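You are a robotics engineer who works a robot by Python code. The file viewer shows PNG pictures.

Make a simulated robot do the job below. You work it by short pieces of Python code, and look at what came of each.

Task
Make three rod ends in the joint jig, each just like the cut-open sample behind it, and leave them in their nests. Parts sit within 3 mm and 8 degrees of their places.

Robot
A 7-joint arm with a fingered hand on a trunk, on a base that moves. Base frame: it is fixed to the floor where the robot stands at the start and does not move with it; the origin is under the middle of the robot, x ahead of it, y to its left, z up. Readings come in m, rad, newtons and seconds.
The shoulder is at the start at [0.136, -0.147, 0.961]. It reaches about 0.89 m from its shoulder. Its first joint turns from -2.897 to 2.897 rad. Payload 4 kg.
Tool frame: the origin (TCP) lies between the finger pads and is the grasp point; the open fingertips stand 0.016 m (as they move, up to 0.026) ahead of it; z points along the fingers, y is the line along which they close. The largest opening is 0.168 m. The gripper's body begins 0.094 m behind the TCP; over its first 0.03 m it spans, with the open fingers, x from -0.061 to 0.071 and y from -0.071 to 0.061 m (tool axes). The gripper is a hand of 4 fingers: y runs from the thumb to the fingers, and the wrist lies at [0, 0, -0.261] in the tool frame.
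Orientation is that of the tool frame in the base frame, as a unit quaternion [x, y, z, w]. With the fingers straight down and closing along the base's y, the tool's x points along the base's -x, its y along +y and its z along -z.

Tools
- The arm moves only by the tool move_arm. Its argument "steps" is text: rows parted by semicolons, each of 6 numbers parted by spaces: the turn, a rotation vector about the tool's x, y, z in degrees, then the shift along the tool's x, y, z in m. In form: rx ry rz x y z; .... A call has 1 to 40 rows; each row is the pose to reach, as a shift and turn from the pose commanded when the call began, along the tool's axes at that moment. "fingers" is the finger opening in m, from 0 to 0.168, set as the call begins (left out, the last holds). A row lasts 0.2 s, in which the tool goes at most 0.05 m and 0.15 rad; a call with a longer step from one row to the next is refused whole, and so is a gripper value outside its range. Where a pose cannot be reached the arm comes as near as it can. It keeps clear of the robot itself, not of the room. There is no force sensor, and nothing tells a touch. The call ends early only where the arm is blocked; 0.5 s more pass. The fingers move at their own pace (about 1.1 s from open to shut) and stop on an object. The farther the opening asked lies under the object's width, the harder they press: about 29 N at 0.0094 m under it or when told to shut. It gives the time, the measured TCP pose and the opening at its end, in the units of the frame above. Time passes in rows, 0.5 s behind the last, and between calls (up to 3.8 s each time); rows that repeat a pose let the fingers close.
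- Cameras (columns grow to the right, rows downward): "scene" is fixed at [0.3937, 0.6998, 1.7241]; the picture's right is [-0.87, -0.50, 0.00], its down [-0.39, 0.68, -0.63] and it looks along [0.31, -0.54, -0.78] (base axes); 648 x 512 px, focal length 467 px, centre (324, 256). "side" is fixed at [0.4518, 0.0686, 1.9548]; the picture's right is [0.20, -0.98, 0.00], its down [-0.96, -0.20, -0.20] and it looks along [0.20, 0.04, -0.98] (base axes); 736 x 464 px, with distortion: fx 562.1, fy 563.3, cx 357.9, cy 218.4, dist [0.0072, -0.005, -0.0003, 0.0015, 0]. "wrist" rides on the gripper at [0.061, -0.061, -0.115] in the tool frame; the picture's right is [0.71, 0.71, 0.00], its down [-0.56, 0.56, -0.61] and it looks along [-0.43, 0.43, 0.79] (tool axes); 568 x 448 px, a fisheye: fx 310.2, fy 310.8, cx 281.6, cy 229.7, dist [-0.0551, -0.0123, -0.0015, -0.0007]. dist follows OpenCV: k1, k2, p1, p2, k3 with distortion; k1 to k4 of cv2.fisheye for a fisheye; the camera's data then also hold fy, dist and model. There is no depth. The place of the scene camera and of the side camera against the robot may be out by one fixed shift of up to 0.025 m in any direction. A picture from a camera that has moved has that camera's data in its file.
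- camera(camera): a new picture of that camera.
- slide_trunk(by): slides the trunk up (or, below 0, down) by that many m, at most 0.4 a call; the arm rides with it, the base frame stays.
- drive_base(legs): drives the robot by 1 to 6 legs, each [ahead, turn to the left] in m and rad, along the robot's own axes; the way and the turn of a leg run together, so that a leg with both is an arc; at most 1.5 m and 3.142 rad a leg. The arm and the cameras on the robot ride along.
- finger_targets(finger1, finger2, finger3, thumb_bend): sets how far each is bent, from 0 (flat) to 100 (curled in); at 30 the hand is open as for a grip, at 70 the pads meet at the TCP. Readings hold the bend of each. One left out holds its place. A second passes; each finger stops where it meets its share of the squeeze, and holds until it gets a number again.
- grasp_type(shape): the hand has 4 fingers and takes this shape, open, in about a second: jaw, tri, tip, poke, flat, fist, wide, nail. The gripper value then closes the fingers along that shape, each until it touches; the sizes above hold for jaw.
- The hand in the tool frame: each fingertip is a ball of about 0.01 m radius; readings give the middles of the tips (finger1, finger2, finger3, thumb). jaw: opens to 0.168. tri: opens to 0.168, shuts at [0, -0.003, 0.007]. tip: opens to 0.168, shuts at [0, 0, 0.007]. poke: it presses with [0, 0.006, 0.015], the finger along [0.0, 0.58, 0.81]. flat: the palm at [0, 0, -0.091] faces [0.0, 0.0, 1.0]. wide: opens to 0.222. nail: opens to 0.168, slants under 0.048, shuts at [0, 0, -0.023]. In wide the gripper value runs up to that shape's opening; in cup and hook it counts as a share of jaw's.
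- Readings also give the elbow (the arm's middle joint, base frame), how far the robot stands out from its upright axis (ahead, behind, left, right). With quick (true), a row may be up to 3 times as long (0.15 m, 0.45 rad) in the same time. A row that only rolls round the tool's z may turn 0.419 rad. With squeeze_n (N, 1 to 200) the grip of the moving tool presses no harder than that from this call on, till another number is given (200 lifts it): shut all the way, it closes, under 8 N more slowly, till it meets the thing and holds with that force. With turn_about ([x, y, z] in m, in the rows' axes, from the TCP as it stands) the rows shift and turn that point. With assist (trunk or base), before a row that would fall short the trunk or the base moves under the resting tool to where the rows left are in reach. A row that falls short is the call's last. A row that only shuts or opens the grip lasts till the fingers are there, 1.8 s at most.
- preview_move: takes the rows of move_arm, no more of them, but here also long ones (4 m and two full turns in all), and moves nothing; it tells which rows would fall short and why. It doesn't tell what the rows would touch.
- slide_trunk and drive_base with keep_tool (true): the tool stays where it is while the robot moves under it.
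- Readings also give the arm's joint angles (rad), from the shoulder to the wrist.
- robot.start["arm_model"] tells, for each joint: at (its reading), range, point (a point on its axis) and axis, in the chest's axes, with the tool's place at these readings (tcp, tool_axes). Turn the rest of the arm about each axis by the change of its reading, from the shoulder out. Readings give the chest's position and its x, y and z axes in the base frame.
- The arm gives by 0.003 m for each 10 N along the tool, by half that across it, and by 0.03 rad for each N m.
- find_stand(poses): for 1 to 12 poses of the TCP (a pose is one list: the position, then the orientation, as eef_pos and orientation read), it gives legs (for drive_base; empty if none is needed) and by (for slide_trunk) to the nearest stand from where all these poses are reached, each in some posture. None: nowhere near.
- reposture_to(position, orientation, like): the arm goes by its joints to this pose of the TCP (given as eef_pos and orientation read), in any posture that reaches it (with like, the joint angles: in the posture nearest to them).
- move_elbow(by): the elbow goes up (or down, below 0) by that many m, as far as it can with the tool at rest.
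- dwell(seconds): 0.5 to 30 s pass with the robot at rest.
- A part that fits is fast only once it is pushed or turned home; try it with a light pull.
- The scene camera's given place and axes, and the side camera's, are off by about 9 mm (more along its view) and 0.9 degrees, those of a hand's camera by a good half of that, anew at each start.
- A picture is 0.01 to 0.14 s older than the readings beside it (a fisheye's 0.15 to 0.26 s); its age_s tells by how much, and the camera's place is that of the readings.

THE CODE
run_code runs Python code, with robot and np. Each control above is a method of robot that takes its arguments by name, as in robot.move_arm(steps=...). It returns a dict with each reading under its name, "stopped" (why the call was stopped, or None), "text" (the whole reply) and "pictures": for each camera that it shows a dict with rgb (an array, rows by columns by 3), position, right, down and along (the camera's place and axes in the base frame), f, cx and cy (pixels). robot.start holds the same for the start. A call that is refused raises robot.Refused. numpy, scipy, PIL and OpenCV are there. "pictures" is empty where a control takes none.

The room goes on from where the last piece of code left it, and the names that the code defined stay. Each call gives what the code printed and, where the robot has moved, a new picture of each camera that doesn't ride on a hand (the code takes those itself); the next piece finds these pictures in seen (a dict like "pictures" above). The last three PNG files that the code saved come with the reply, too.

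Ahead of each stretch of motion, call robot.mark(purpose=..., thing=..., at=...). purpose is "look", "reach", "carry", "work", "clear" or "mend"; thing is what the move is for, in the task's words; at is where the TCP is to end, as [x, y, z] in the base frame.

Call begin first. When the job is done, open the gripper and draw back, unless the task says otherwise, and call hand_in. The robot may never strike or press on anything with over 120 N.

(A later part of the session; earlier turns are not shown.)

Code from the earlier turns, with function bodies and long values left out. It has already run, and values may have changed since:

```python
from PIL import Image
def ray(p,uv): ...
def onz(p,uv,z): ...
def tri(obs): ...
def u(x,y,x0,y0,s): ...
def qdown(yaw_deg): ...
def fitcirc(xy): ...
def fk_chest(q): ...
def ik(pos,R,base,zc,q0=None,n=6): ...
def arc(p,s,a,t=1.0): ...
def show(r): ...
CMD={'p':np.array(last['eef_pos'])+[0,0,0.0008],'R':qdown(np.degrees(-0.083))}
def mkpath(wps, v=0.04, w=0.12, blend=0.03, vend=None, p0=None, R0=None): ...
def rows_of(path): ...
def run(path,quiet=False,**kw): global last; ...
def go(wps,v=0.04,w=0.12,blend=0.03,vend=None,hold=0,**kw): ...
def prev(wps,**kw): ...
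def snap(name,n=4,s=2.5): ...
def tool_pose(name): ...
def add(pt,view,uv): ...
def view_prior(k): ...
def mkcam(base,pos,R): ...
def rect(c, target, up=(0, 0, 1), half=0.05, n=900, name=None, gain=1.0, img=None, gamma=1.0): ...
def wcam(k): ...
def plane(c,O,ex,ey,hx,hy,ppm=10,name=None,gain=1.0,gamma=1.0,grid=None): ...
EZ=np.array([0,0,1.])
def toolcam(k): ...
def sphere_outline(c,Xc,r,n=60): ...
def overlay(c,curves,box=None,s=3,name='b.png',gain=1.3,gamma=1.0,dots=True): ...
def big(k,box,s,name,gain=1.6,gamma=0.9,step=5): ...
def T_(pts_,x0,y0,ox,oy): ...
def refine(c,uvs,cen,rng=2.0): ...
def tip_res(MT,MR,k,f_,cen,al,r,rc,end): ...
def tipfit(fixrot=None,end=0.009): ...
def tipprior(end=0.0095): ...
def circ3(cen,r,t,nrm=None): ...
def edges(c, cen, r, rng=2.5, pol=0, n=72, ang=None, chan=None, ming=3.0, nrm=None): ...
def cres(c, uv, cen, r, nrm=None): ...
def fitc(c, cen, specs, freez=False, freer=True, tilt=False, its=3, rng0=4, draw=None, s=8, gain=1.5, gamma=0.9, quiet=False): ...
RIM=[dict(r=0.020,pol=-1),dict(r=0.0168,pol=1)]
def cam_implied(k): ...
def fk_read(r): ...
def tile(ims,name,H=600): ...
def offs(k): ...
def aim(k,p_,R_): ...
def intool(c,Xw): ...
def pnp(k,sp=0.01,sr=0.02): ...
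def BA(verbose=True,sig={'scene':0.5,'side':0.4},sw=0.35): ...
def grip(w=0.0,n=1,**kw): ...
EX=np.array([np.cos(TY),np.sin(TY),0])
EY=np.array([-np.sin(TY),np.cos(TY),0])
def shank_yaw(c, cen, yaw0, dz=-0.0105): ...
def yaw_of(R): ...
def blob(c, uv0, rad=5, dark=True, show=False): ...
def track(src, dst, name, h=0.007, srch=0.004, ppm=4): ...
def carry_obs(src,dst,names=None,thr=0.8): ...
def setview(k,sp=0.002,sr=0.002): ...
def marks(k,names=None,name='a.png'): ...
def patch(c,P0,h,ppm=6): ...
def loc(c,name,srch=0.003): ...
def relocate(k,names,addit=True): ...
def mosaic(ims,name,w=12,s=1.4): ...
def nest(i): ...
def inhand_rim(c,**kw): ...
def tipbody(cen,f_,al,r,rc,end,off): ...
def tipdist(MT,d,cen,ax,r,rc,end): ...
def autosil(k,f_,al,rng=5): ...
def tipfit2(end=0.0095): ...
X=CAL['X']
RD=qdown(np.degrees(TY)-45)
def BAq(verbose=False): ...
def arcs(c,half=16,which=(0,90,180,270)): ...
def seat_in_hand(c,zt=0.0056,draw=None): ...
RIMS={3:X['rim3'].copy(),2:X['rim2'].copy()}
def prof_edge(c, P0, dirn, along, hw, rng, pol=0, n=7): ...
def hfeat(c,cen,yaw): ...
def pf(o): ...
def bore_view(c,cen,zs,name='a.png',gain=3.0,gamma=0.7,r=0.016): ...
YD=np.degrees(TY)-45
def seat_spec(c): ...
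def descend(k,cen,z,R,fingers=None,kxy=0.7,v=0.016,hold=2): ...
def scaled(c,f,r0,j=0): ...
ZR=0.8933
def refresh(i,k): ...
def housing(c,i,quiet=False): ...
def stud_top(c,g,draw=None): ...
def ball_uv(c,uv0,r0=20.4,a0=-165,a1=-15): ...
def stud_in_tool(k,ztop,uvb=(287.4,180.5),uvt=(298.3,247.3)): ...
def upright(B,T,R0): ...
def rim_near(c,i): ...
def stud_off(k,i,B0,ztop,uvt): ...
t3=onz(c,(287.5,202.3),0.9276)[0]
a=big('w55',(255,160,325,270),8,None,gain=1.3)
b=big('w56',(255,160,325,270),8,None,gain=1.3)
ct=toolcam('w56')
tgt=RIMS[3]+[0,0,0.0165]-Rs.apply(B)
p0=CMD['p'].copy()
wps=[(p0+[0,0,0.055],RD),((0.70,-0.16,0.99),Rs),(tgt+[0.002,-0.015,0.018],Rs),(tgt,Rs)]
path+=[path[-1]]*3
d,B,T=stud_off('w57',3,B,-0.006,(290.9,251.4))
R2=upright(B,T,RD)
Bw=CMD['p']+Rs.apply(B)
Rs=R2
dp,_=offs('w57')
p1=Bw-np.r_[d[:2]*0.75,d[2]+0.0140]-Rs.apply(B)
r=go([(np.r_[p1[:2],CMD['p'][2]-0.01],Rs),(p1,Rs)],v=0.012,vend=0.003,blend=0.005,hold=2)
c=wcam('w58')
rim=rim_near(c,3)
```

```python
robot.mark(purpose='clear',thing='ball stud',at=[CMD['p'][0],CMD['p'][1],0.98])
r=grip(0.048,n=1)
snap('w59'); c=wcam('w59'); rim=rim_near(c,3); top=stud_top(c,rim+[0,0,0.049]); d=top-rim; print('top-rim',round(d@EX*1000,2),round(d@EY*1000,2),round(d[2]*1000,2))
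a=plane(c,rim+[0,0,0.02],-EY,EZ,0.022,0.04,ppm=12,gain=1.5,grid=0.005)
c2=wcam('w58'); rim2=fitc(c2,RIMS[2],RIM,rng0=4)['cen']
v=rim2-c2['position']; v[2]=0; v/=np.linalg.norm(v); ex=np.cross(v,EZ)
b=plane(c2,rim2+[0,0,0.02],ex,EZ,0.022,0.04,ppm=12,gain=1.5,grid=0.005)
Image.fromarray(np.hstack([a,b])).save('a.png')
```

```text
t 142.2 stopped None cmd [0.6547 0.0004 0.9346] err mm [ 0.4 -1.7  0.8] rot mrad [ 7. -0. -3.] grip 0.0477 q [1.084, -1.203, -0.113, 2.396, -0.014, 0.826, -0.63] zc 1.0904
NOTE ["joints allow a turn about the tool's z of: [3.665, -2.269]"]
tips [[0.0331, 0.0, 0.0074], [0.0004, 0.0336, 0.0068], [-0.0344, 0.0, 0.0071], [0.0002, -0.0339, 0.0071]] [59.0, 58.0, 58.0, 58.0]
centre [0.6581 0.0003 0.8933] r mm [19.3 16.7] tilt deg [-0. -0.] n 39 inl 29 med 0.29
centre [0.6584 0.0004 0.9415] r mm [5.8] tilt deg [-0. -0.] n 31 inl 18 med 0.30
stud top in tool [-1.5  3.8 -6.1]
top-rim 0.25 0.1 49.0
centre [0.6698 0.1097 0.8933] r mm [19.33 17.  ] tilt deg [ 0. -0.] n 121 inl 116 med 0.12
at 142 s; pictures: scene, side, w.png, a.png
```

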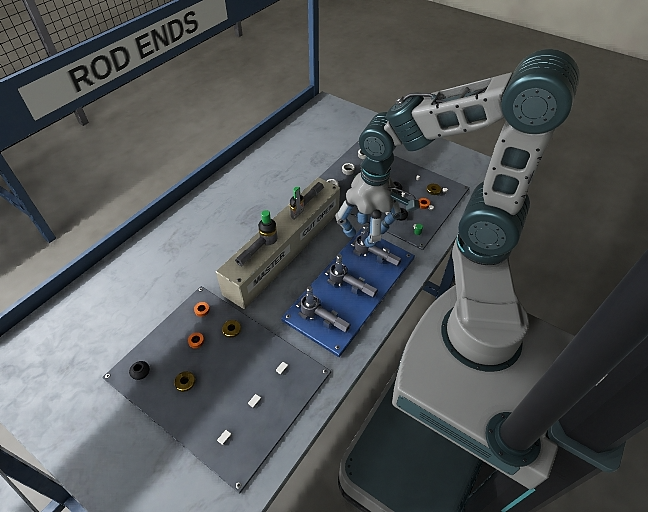

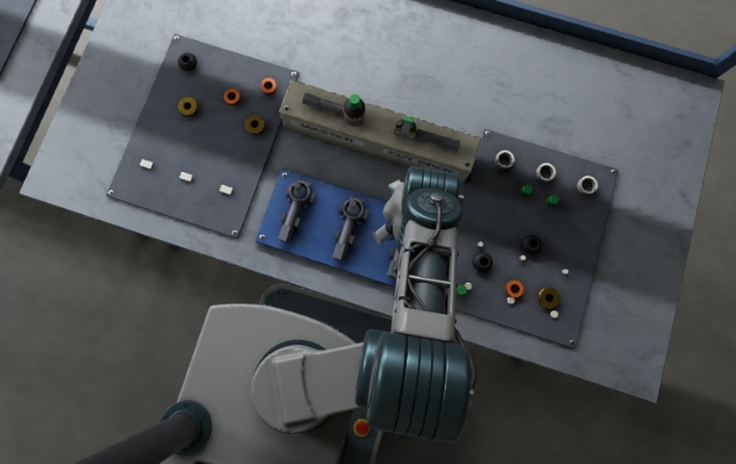

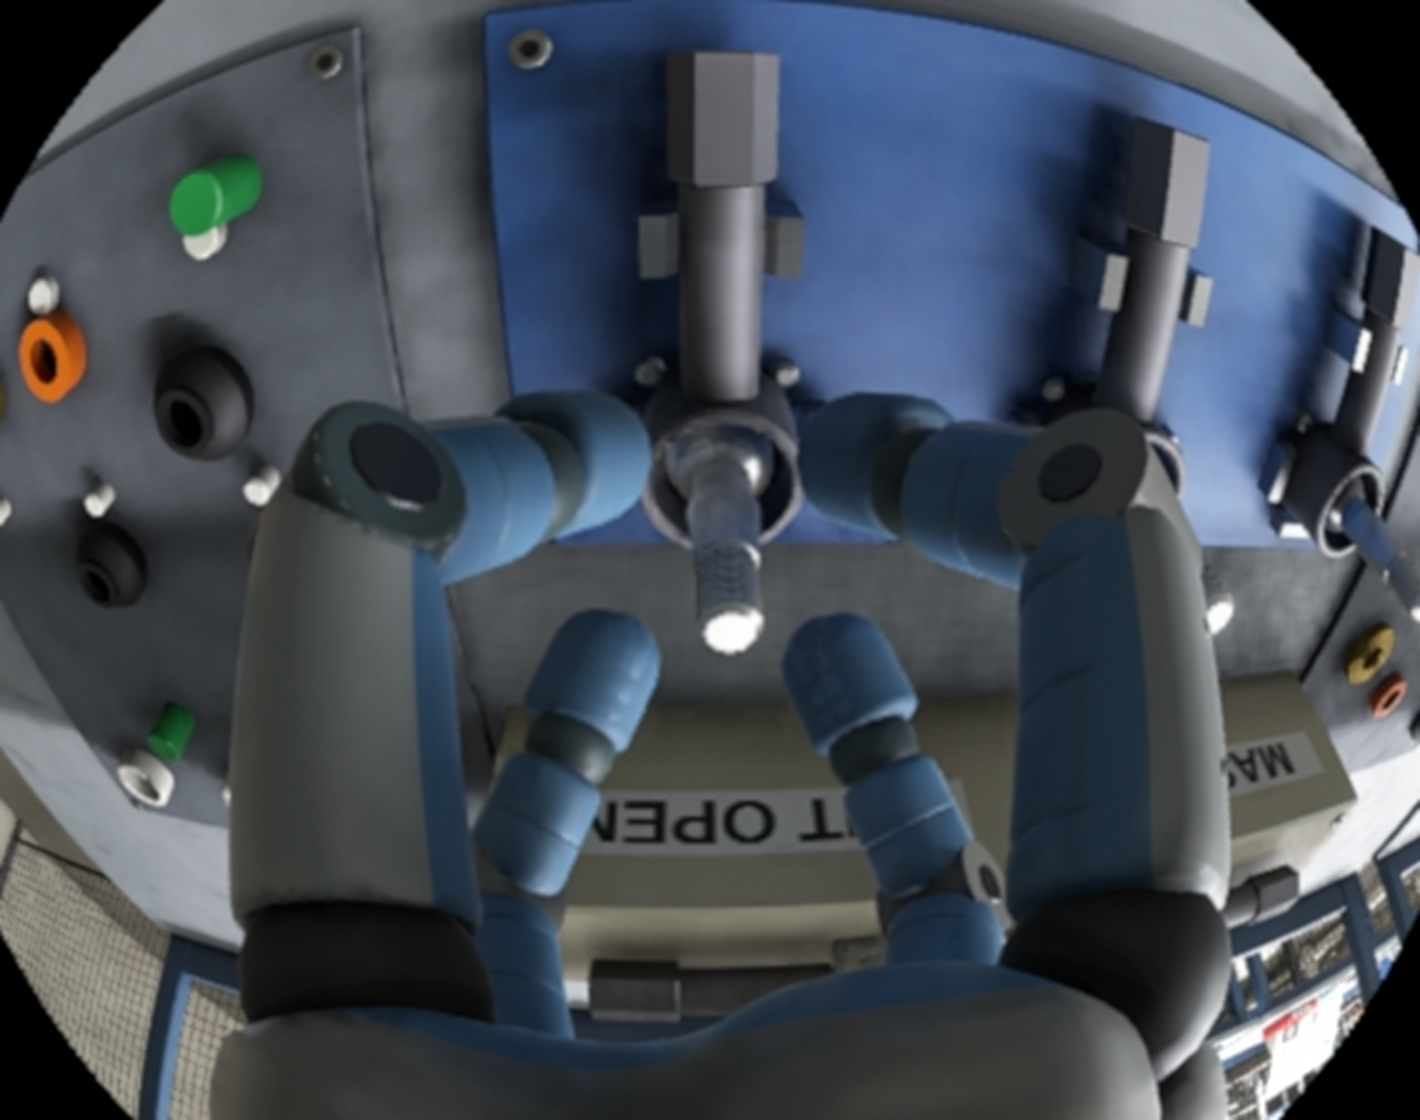

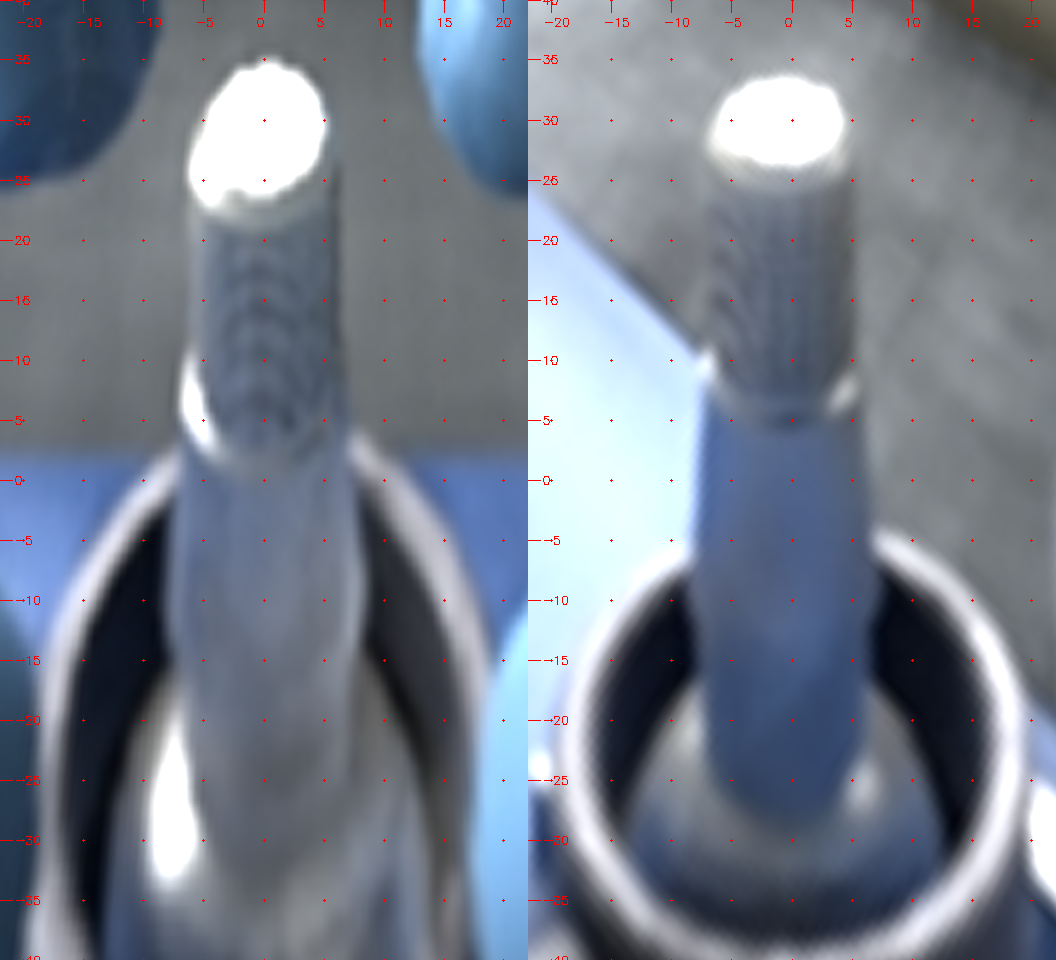

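```python
ims=[]
for k in('w57','w59'):
    c=wcam(k); f=fitc(c,X['orange1'],[dict(r=0.016,pol=-1,chan=(1,0,-1),ang=[(170,330)]),dict(r=0.0085,pol=1,chan=(1,0,0))],rng0=4,draw='',s=10); ims.append(f['im'])
    print(onz(c,(86/2.5,259/2.5) if k=='w57' else (43/2.5,293/2.5),0.861))
h=min(i.shape[0] for i in ims); Image.fromarray(np.hstack([i[:h] for i in ims])).save('a.png')
print(X['orange1'])
o1=X['orange1']
wps=[(np.r_[CMD['p'][:2],0.975],None),((0.635,-0.07,0.975),RD),(np.r_[o1[:2]+[0.004,0.015],0.925],RD),(np.r_[o1[:2],0.90],RD)]
print(prev(wps,v=0.04,vend=0.005))
```

```text
centre [ 0.5844 -0.2242  0.8665] r mm [16.05  8.49] tilt deg [ 0. -0.] n 104 inl 104 med 0.07
[[ 0.562  -0.2184  0.861 ]]
centre [ 0.5856 -0.2243  0.8665] r mm [15.99  8.58] tilt deg [0. 0.] n 104 inl 104 med 0.07
[[ 0.5628 -0.218   0.861 ]]
[ 0.5858 -0.2238  0.8665]
every row is in reach
fingertips at the last pose, as now bent (base frame): [[0.565, -0.199, 0.893], [0.612, -0.203, 0.893], [0.607, -0.251, 0.893], [0.56, -0.246, 0.893]]
at 142 s; pictures: scene, side, a.png
```

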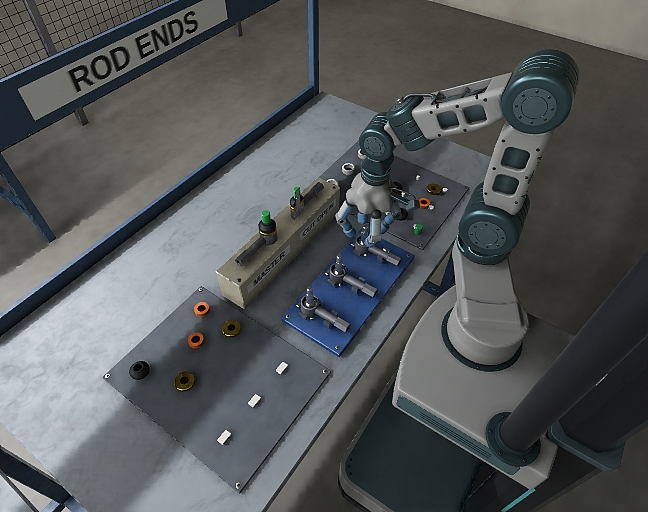

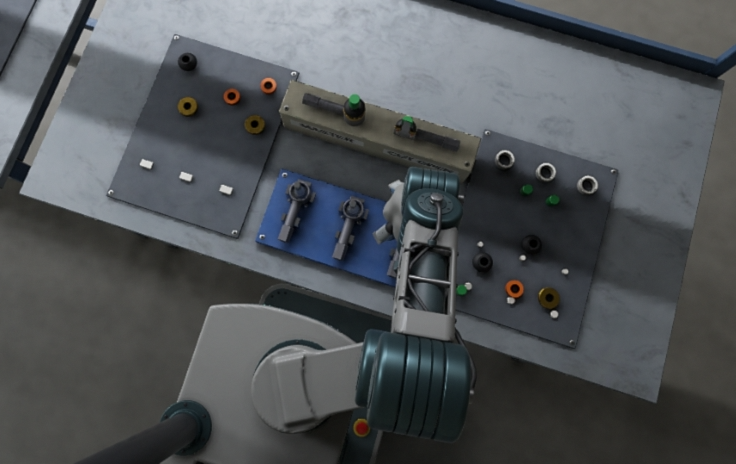

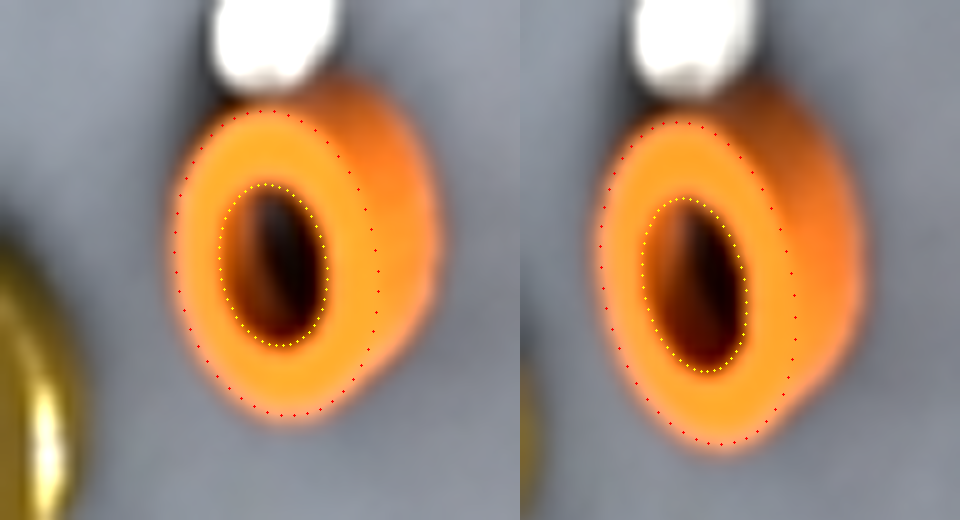

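```python
R1=qdown(YD-8); o1=np.array([0.5856,-0.2243,0.8665])
robot.mark(purpose='reach',thing='orange upper seat',at=[o1[0],o1[1],0.8735])
wps=[(np.r_[CMD['p'][:2],0.975],None),((0.635,-0.07,0.975),RD),(np.r_[o1[:2]+[0.004,0.015],0.925],R1),(np.r_[o1[:2],0.90],R1)]
r=go(wps,v=0.04,vend=0.005,hold=3)
snap('w60'); c=wcam('w60')
def org_spec(c,half=80):
    y=np.degrees(yaw_of(c['tool'][1]))+45
    return [dict(r=0.016,pol=-1,chan=(1,0,-1),ang=[(y-half,y+half)]),dict(r=0.0085,pol=1,chan=(1,0,0))]
f=fitc(c,o1,org_spec(c),rng0=4,draw='a.png',s=10,gain=1.1); print(intool(c,f['cen'])*1000, offs('w60')[0]*1000)
```

```text
t 145.5 stopped None cmd [ 0.5856 -0.2243  0.9   ] err mm [-0.4  0.7 -0.1] rot mrad [ 2. -1. -1.] grip 0.0478 q [1.422, -0.81, 0.194, 2.178, -0.003, 0.771, -1.229] zc 1.0904
NOTE ["joints allow a turn about the tool's z of: [4.538, -1.745]"]
centre [ 0.5861 -0.2241  0.8665] r mm [16.04  8.84] tilt deg [-0.  0.] n 104 inl 104 med 0.07
[-0.4256  1.1247 33.4508] [-0.7279 -0.1189 -0.0499]
at 146 s; pictures: scene, side, w.png, a.png
```

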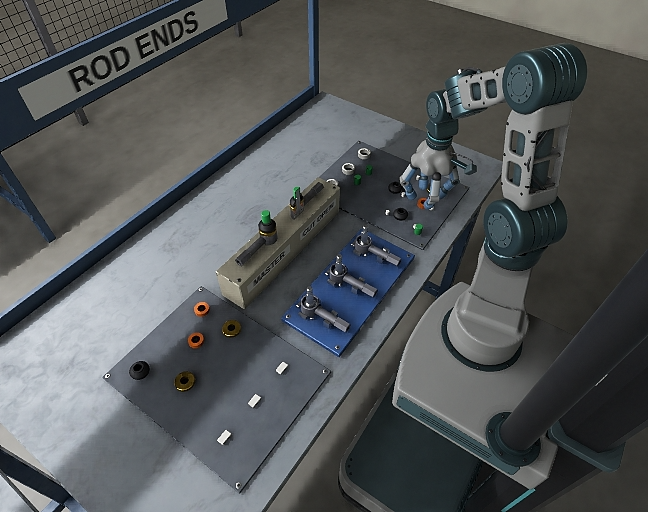

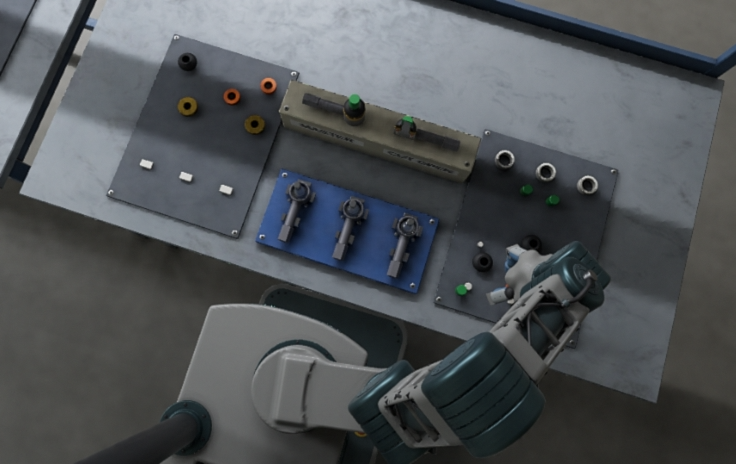

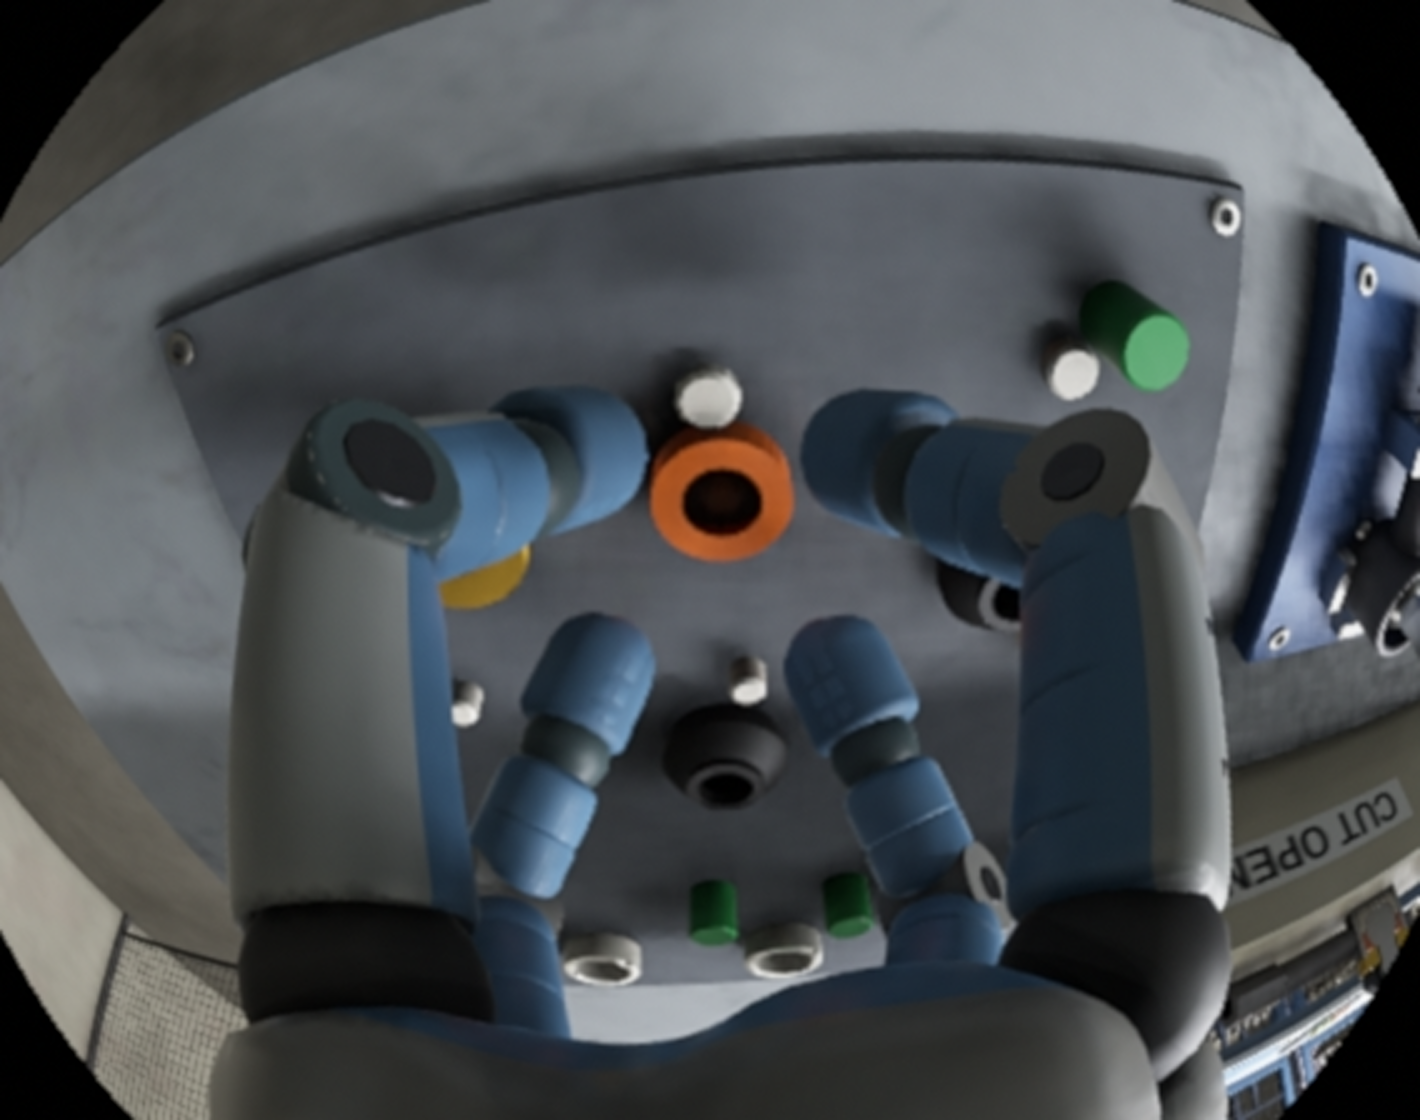

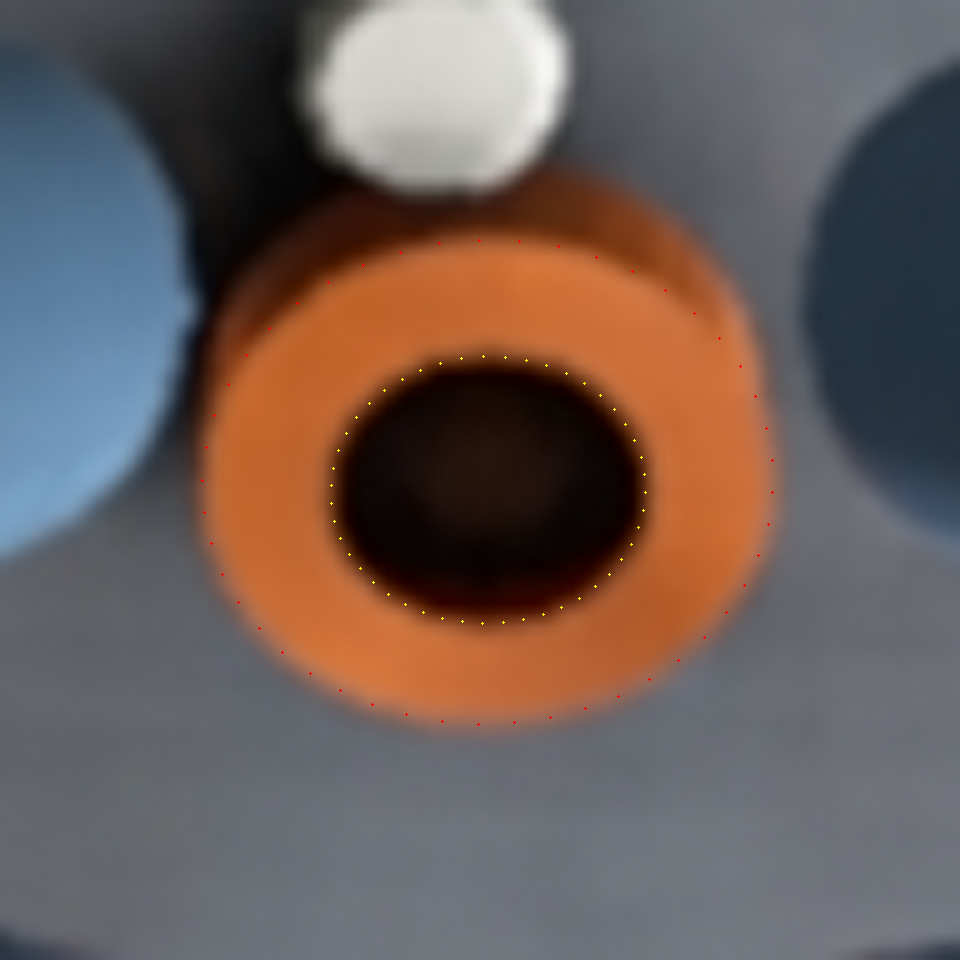

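```python
o1=f['cen']
r=descend('w60',o1,0.8727,R1,hold=2)
snap('w61'); c=wcam('w61'); f=fitc(c,o1,org_spec(c,60),rng0=4); e=intool(c,f['cen'])*1000; print(e)
assert np.abs(e[:2]).max()<1.6
r=grip(0,n=2,squeeze_n=7)
snap('w62'); c=wcam('w62')
def org_in_hand(c,zt=0.0062,draw='a.png',tilt=False):
    g=c['tool'][0]+c['tool'][1].apply([0,0,zt])
    sp=[dict(r=0.01604,pol=-1,chan=(1,0,-1),ang=arcs(c,17,(0,90,270))),dict(r=0.00884,pol=1,chan=(1,0,0))]
    f=fitc(c,g,sp,rng0=5,its=4,draw=draw,s=8,gain=1.2,tilt=tilt); print('in tool',(intool(c,f['cen'])*1000).round(2)); return f
f=org_in_hand(c)
```

```text
t 146.9 stopped None cmd [ 0.5866 -0.224   0.8727] err mm [-0.3  1.4  1.6] rot mrad [ 0.  0. -1.] grip 0.0479 q [1.415, -0.806, 0.26, 2.203, -0.003, 0.679, -1.227] zc 1.0905
NOTE ["joints allow a turn about the tool's z of: [4.538, -1.745]"]
centre [ 0.5857 -0.2234  0.8665] r mm [16.18  8.88] tilt deg [0. 0.] n 96 inl 96 med 0.07
[-0.5949 -0.5745  7.845 ]
t 147.9 stopped None cmd [ 0.5866 -0.224   0.8727] err mm [-0.4  1.5  2. ] rot mrad [ 2. -1. -1.] grip 0.0266 q [1.414, -0.806, 0.26, 2.201, -0.003, 0.682, -1.225] zc 1.0905
NOTE ["joints allow a turn about the tool's z of: [4.538, -1.745]"]
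tips [[0.022, 0.0004, 0.0077], [-0.0002, 0.0244, 0.0071], [-0.0246, 0.0, 0.0064], [-0.0011, -0.0234, 0.0078]] [63.0, 63.0, 62.0, 64.0]
centre [ 0.5859 -0.223   0.8683] r mm [16.01  8.79] tilt deg [-0.  0.] n 93 inl 93 med 0.05
in tool [ 0.02 -0.29  6.2 ]
at 148 s; pictures: scene, side, w.png, a.png
```

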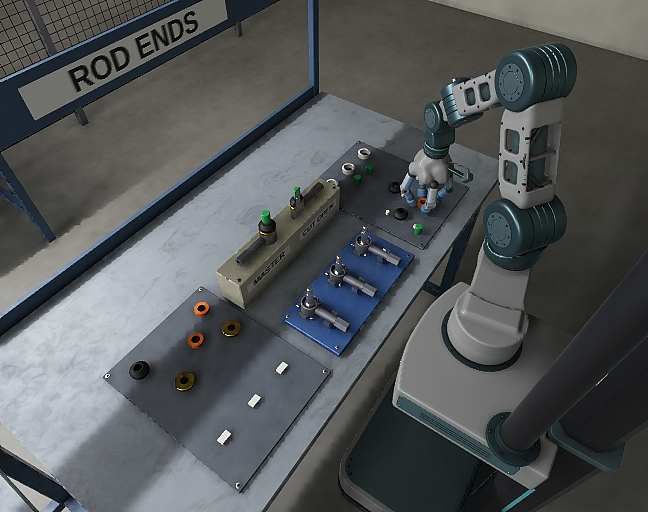

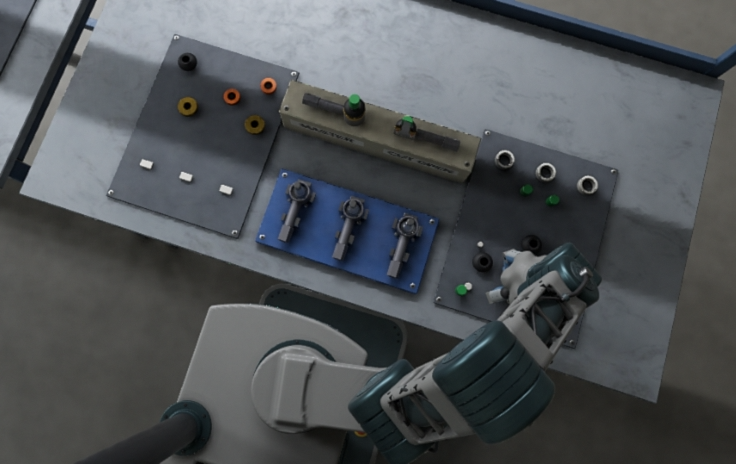

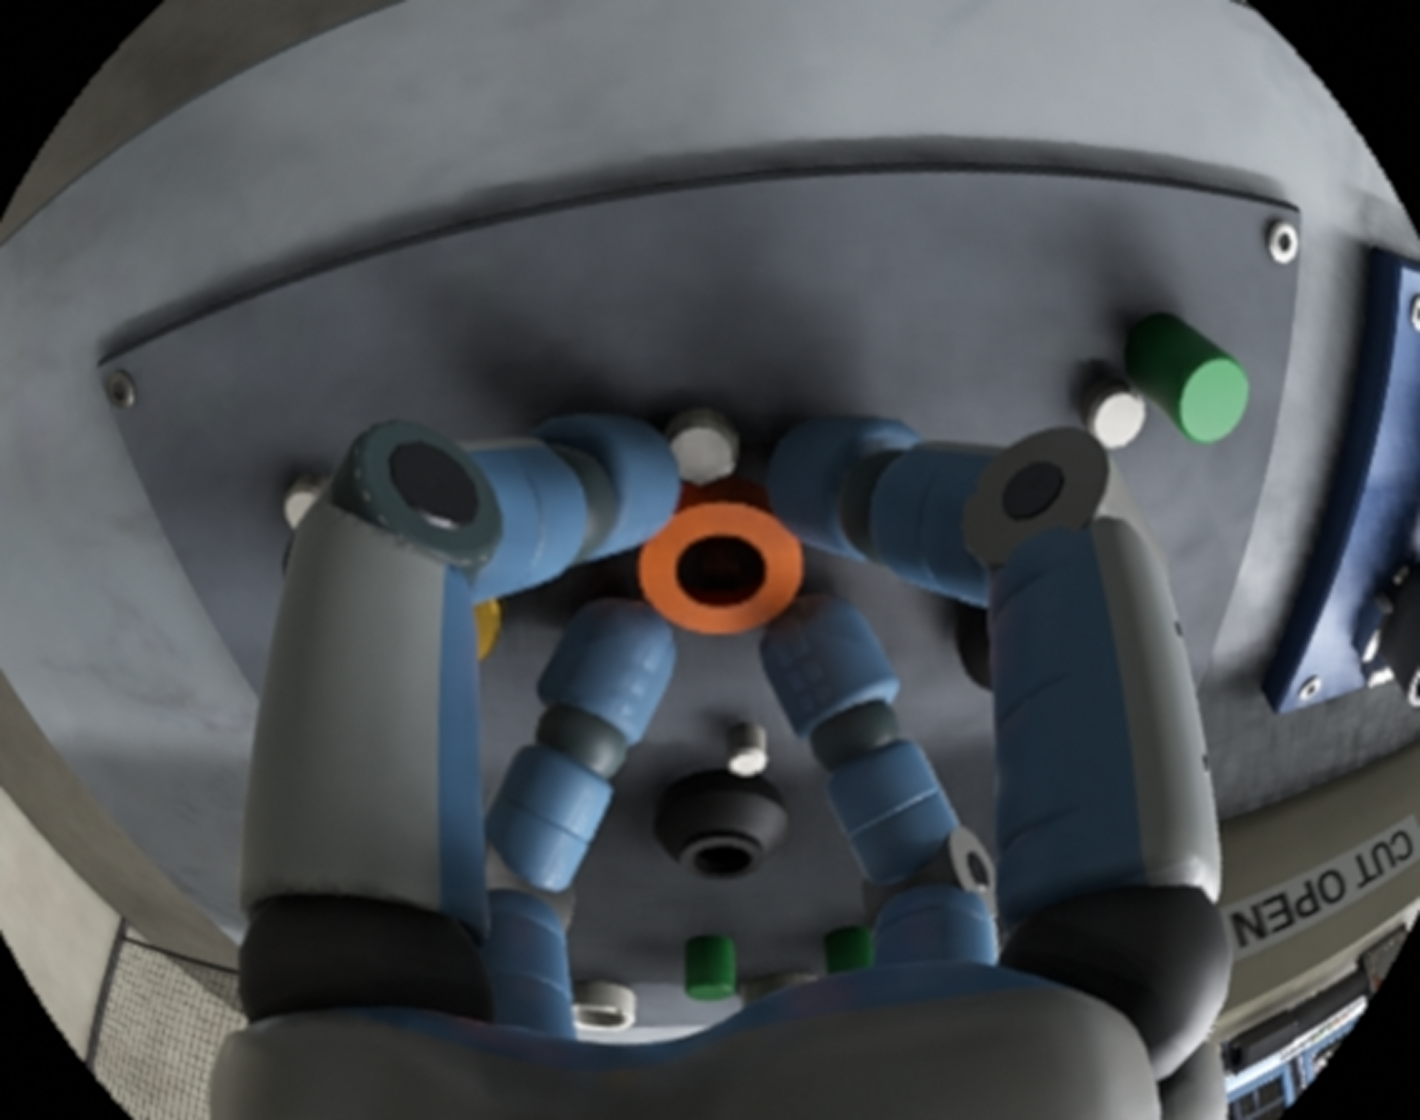

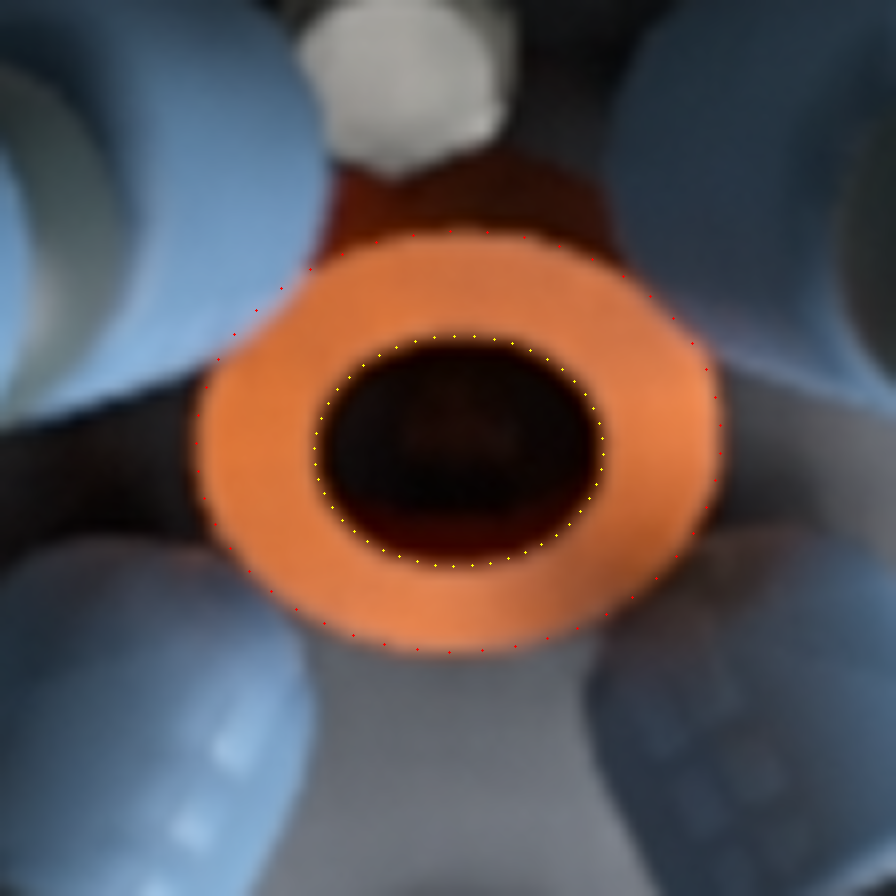

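```python
def carry(wps,lift=0.016,v=0.04,hold=3,vend=0.005,**kw):
    p0=CMD['p'].copy(); R0=CMD['R']
    path=[(p0+[0,0,lift*f_],R0) for f_ in(0.35,1.0)]
    path+=mkpath(wps,v=v,vend=vend,p0=path[-1][0],R0=R0); path+=[path[-1]]*hold
    return run(path,**kw)
RIMS[3]=np.array([0.6582,0.0002,ZR]); RIMS[2]=np.array([0.6697,0.1097,ZR])
tgt=np.r_[RIMS[3][:2],0.967]
robot.mark(purpose='carry',thing='orange upper seat',at=[tgt[0],tgt[1],0.909])
p0=CMD['p'].copy()
r=carry([(p0+[0.003,0.008,0.05],R1),((0.64,-0.07,0.98),RD),(tgt+[0,0,0.012],RD),(tgt,RD)])
print(r['fingertips'])
snap('w63'); c=wcam('w63'); f=org_in_hand(c,tilt=True)
```

```text
t 151.6 stopped None cmd [0.6582 0.0002 0.967 ] err mm [ 0.   0.3 -0.1] rot mrad [-2.  1.  6.] grip 0.0283 q [1.018, -1.138, -0.171, 2.325, 0.002, 0.99, -0.642] zc 1.0905
NOTE ["joints allow a turn about the tool's z of: [3.84, -2.269]"]
[[0.0225, 0.0003, 0.0064], [0.0005, 0.0223, 0.0062], [-0.0242, -0.0001, 0.0067], [0.0003, -0.022, 0.006]]
centre [ 0.6592 -0.      0.9607] r mm [15.94  8.89] tilt deg [-0.1 -1. ] n 93 inl 90 med 0.10
in tool [-0.75  0.46  6.2 ]
at 152 s; pictures: scene, side, w.png, a.png
```

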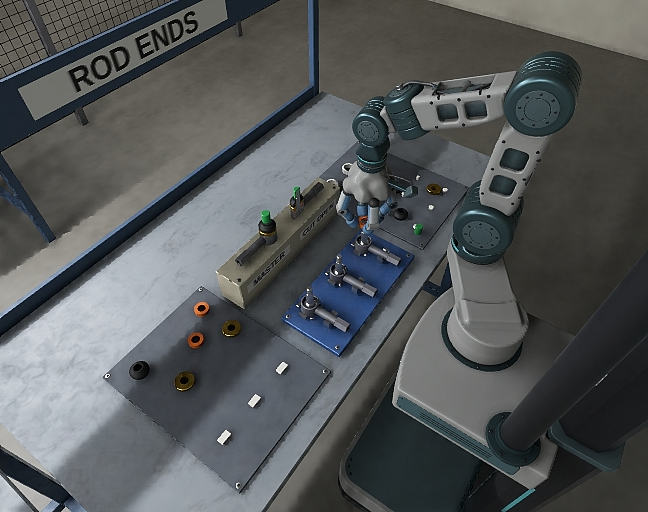

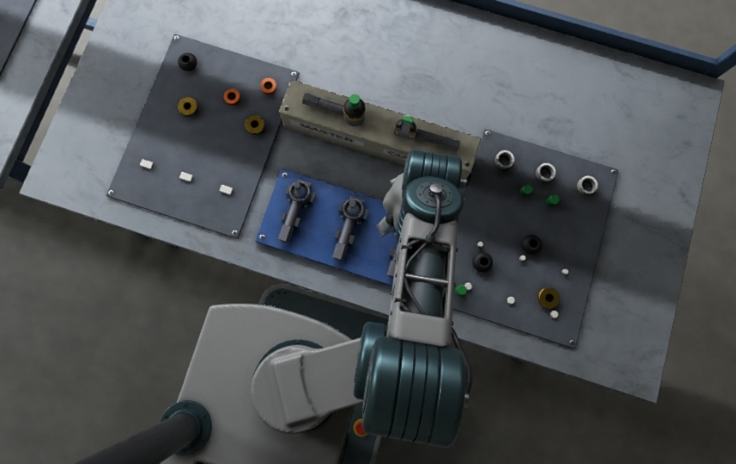

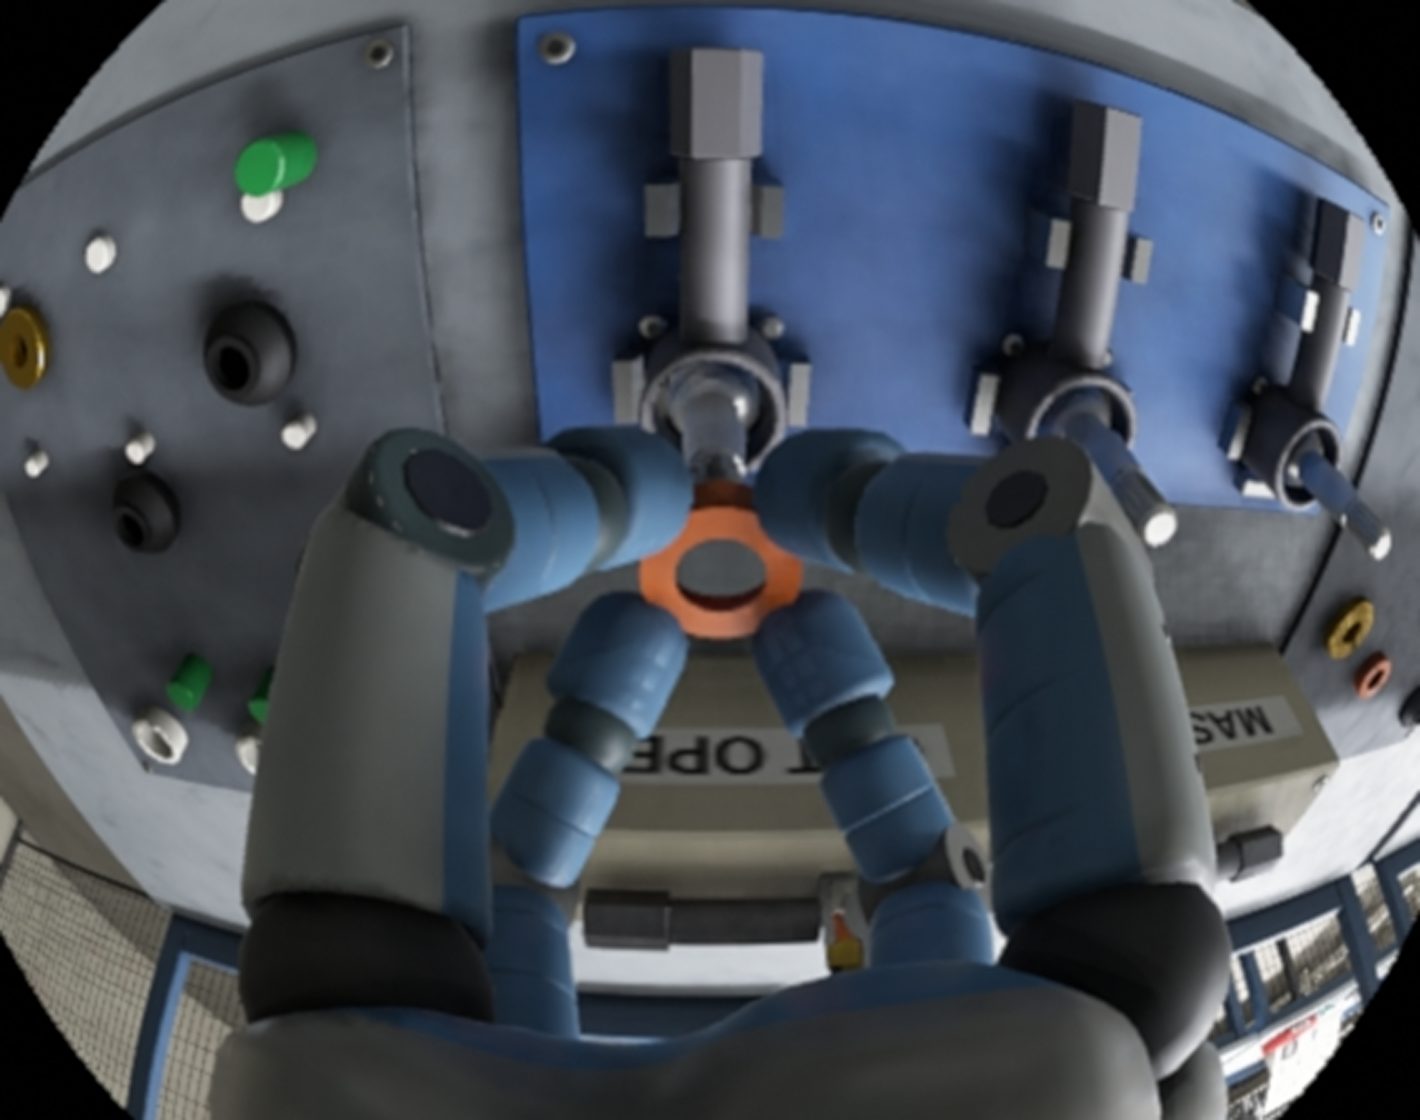

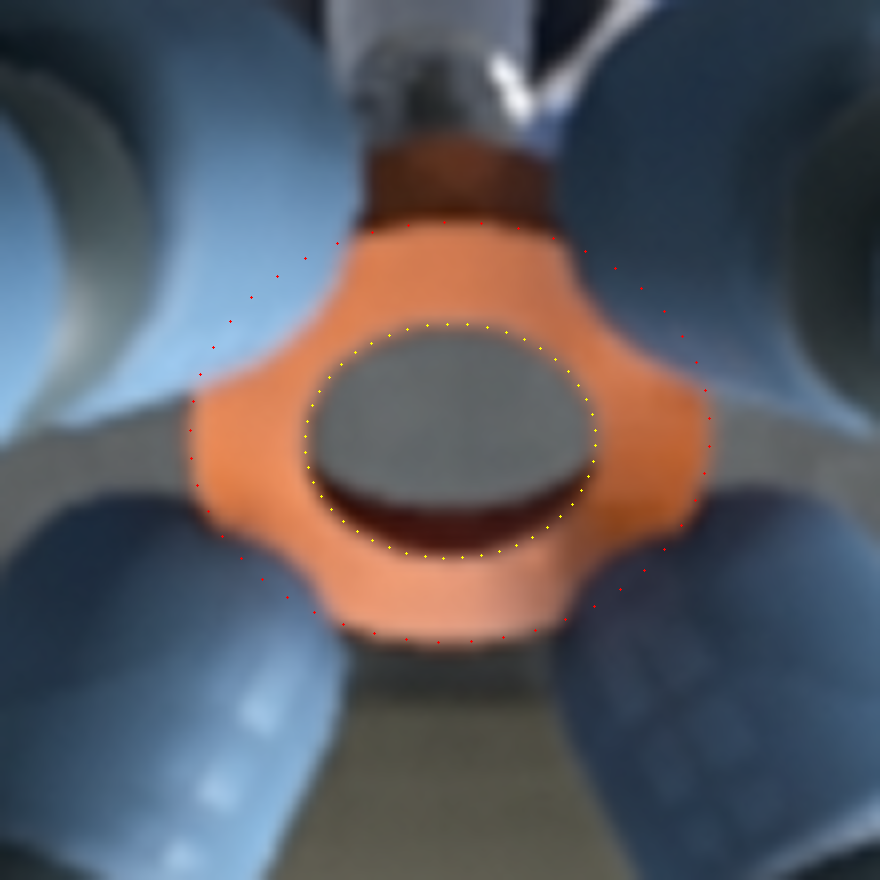

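```python
rim=rim_near(c,3); h=housing(c,3); print(rim,h)
for nm,q in(('rim',rim),('hex',h)):
    d=f['cen']-q; print(nm,round(d@EX*1000,2),round(d@EY*1000,2))
print(offs('w63')[0]*1000)
plane(c,rim+[0,0,0.02],-EY,EZ,0.022,0.04,ppm=12,gain=1.5,grid=0.005,name='a.png');
```

```text
centre [ 0.6575 -0.0007  0.8933] r mm [19.3 16.7] tilt deg [-0. -0.] n 55 inl 44 med 0.15
housing {'hexin': -1.44, 'hexout': 0.32, 'hx': -1.56, 'hxw': 0.6, 'tp': -1.64, 'tpw': 0.44, 'sh': 0.64, 'shw': -3.64, 'bore': -0.56} dx,dy -0.18 -0.86
[ 0.6575 -0.0007  0.8933] [ 0.6579 -0.0006  0.8933]
rim 1.59 0.85
hex 1.17 0.75
[ 0.1453  0.09   -0.0571]
at 152 s; pictures: a.png
```

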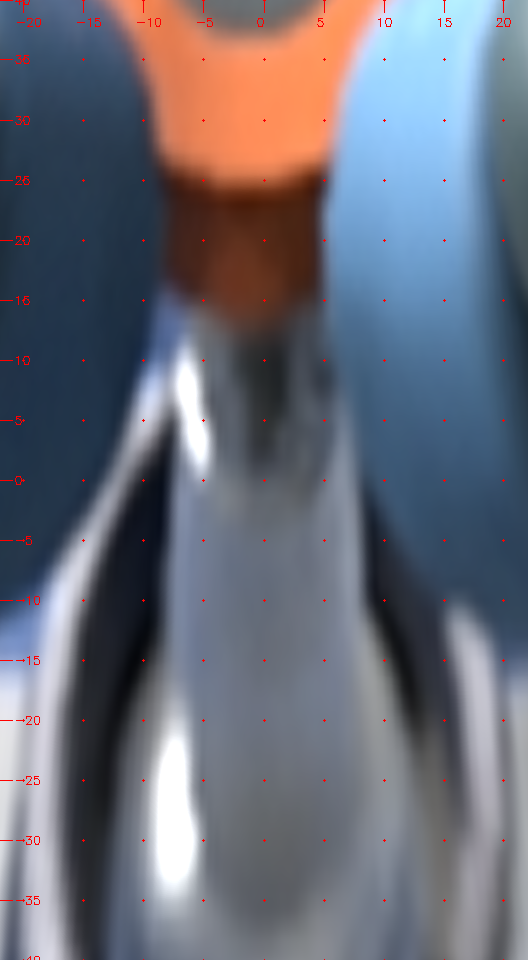

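```python
d=f['cen']-(rim+h)/2
p1=np.r_[CMD['p'][:2]-d[:2]*0.85,0.9176]
r=go([(np.r_[p1[:2],0.958],RD),(p1,RD)],v=0.014,vend=0.004,blend=0.004,hold=2)
snap('w64'); c=wcam('w64')
def org_on_stud(c,zt=0.0063,draw='a.png'):
    g=c['tool'][0]+c['tool'][1].apply([0,0,zt]); y=np.degrees(yaw_of(c['tool'][1]))+45
    sp=[dict(r=0.0160,pol=-1,chan=(1,0,-1),ang=arcs(c,14,(90,270))),dict(r=0.0160,pol=-1,chan=(1,0,0),ang=arcs(c,14,(180,))),dict(r=0.00884,pol=1,chan=(1,0,-1),ang=[(y+90,y+270)])]
    f=fitc(c,g,sp,rng0=4,its=4,draw=draw,s=8,gain=1.2,freer=False); print('in tool',(intool(c,f['cen'])*1000).round(2)); return f
f=org_on_stud(c); h=housing(c,3); d=f['cen']-h; print(round(d@EX*1000,2),round(d@EY*1000,2),d[2])
```

```text
t 153.3 stopped None cmd [ 0.657  -0.0004  0.9176] err mm [-1.   1.3 -2.1] rot mrad [-2.  1.  6.] grip 0.0283 q [1.009, -1.126, -0.065, 2.421, 0.002, 0.785, -0.646] zc 1.0905
NOTE ["joints allow a turn about the tool's z of: [3.665, -2.269]"]
centre [0.6575 0.0005 0.9091] r mm [16.   16.    8.84] tilt deg [0. 0.] n 51 inl 44 med 0.24
in tool [-0.6   0.33  6.3 ]
housing {'hexin': -1.8, 'hexout': 0.12, 'hx': -0.72, 'hxw': 0.36, 'tp': -0.72, 'tpw': 0.12, 'sh': -0.76, 'shw': 0.92, 'bore': 2.96} dx,dy -0.46 0.04
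-0.22 0.21 0.015817574429695003
at 153 s; pictures: scene, side, w.png, a.png
```

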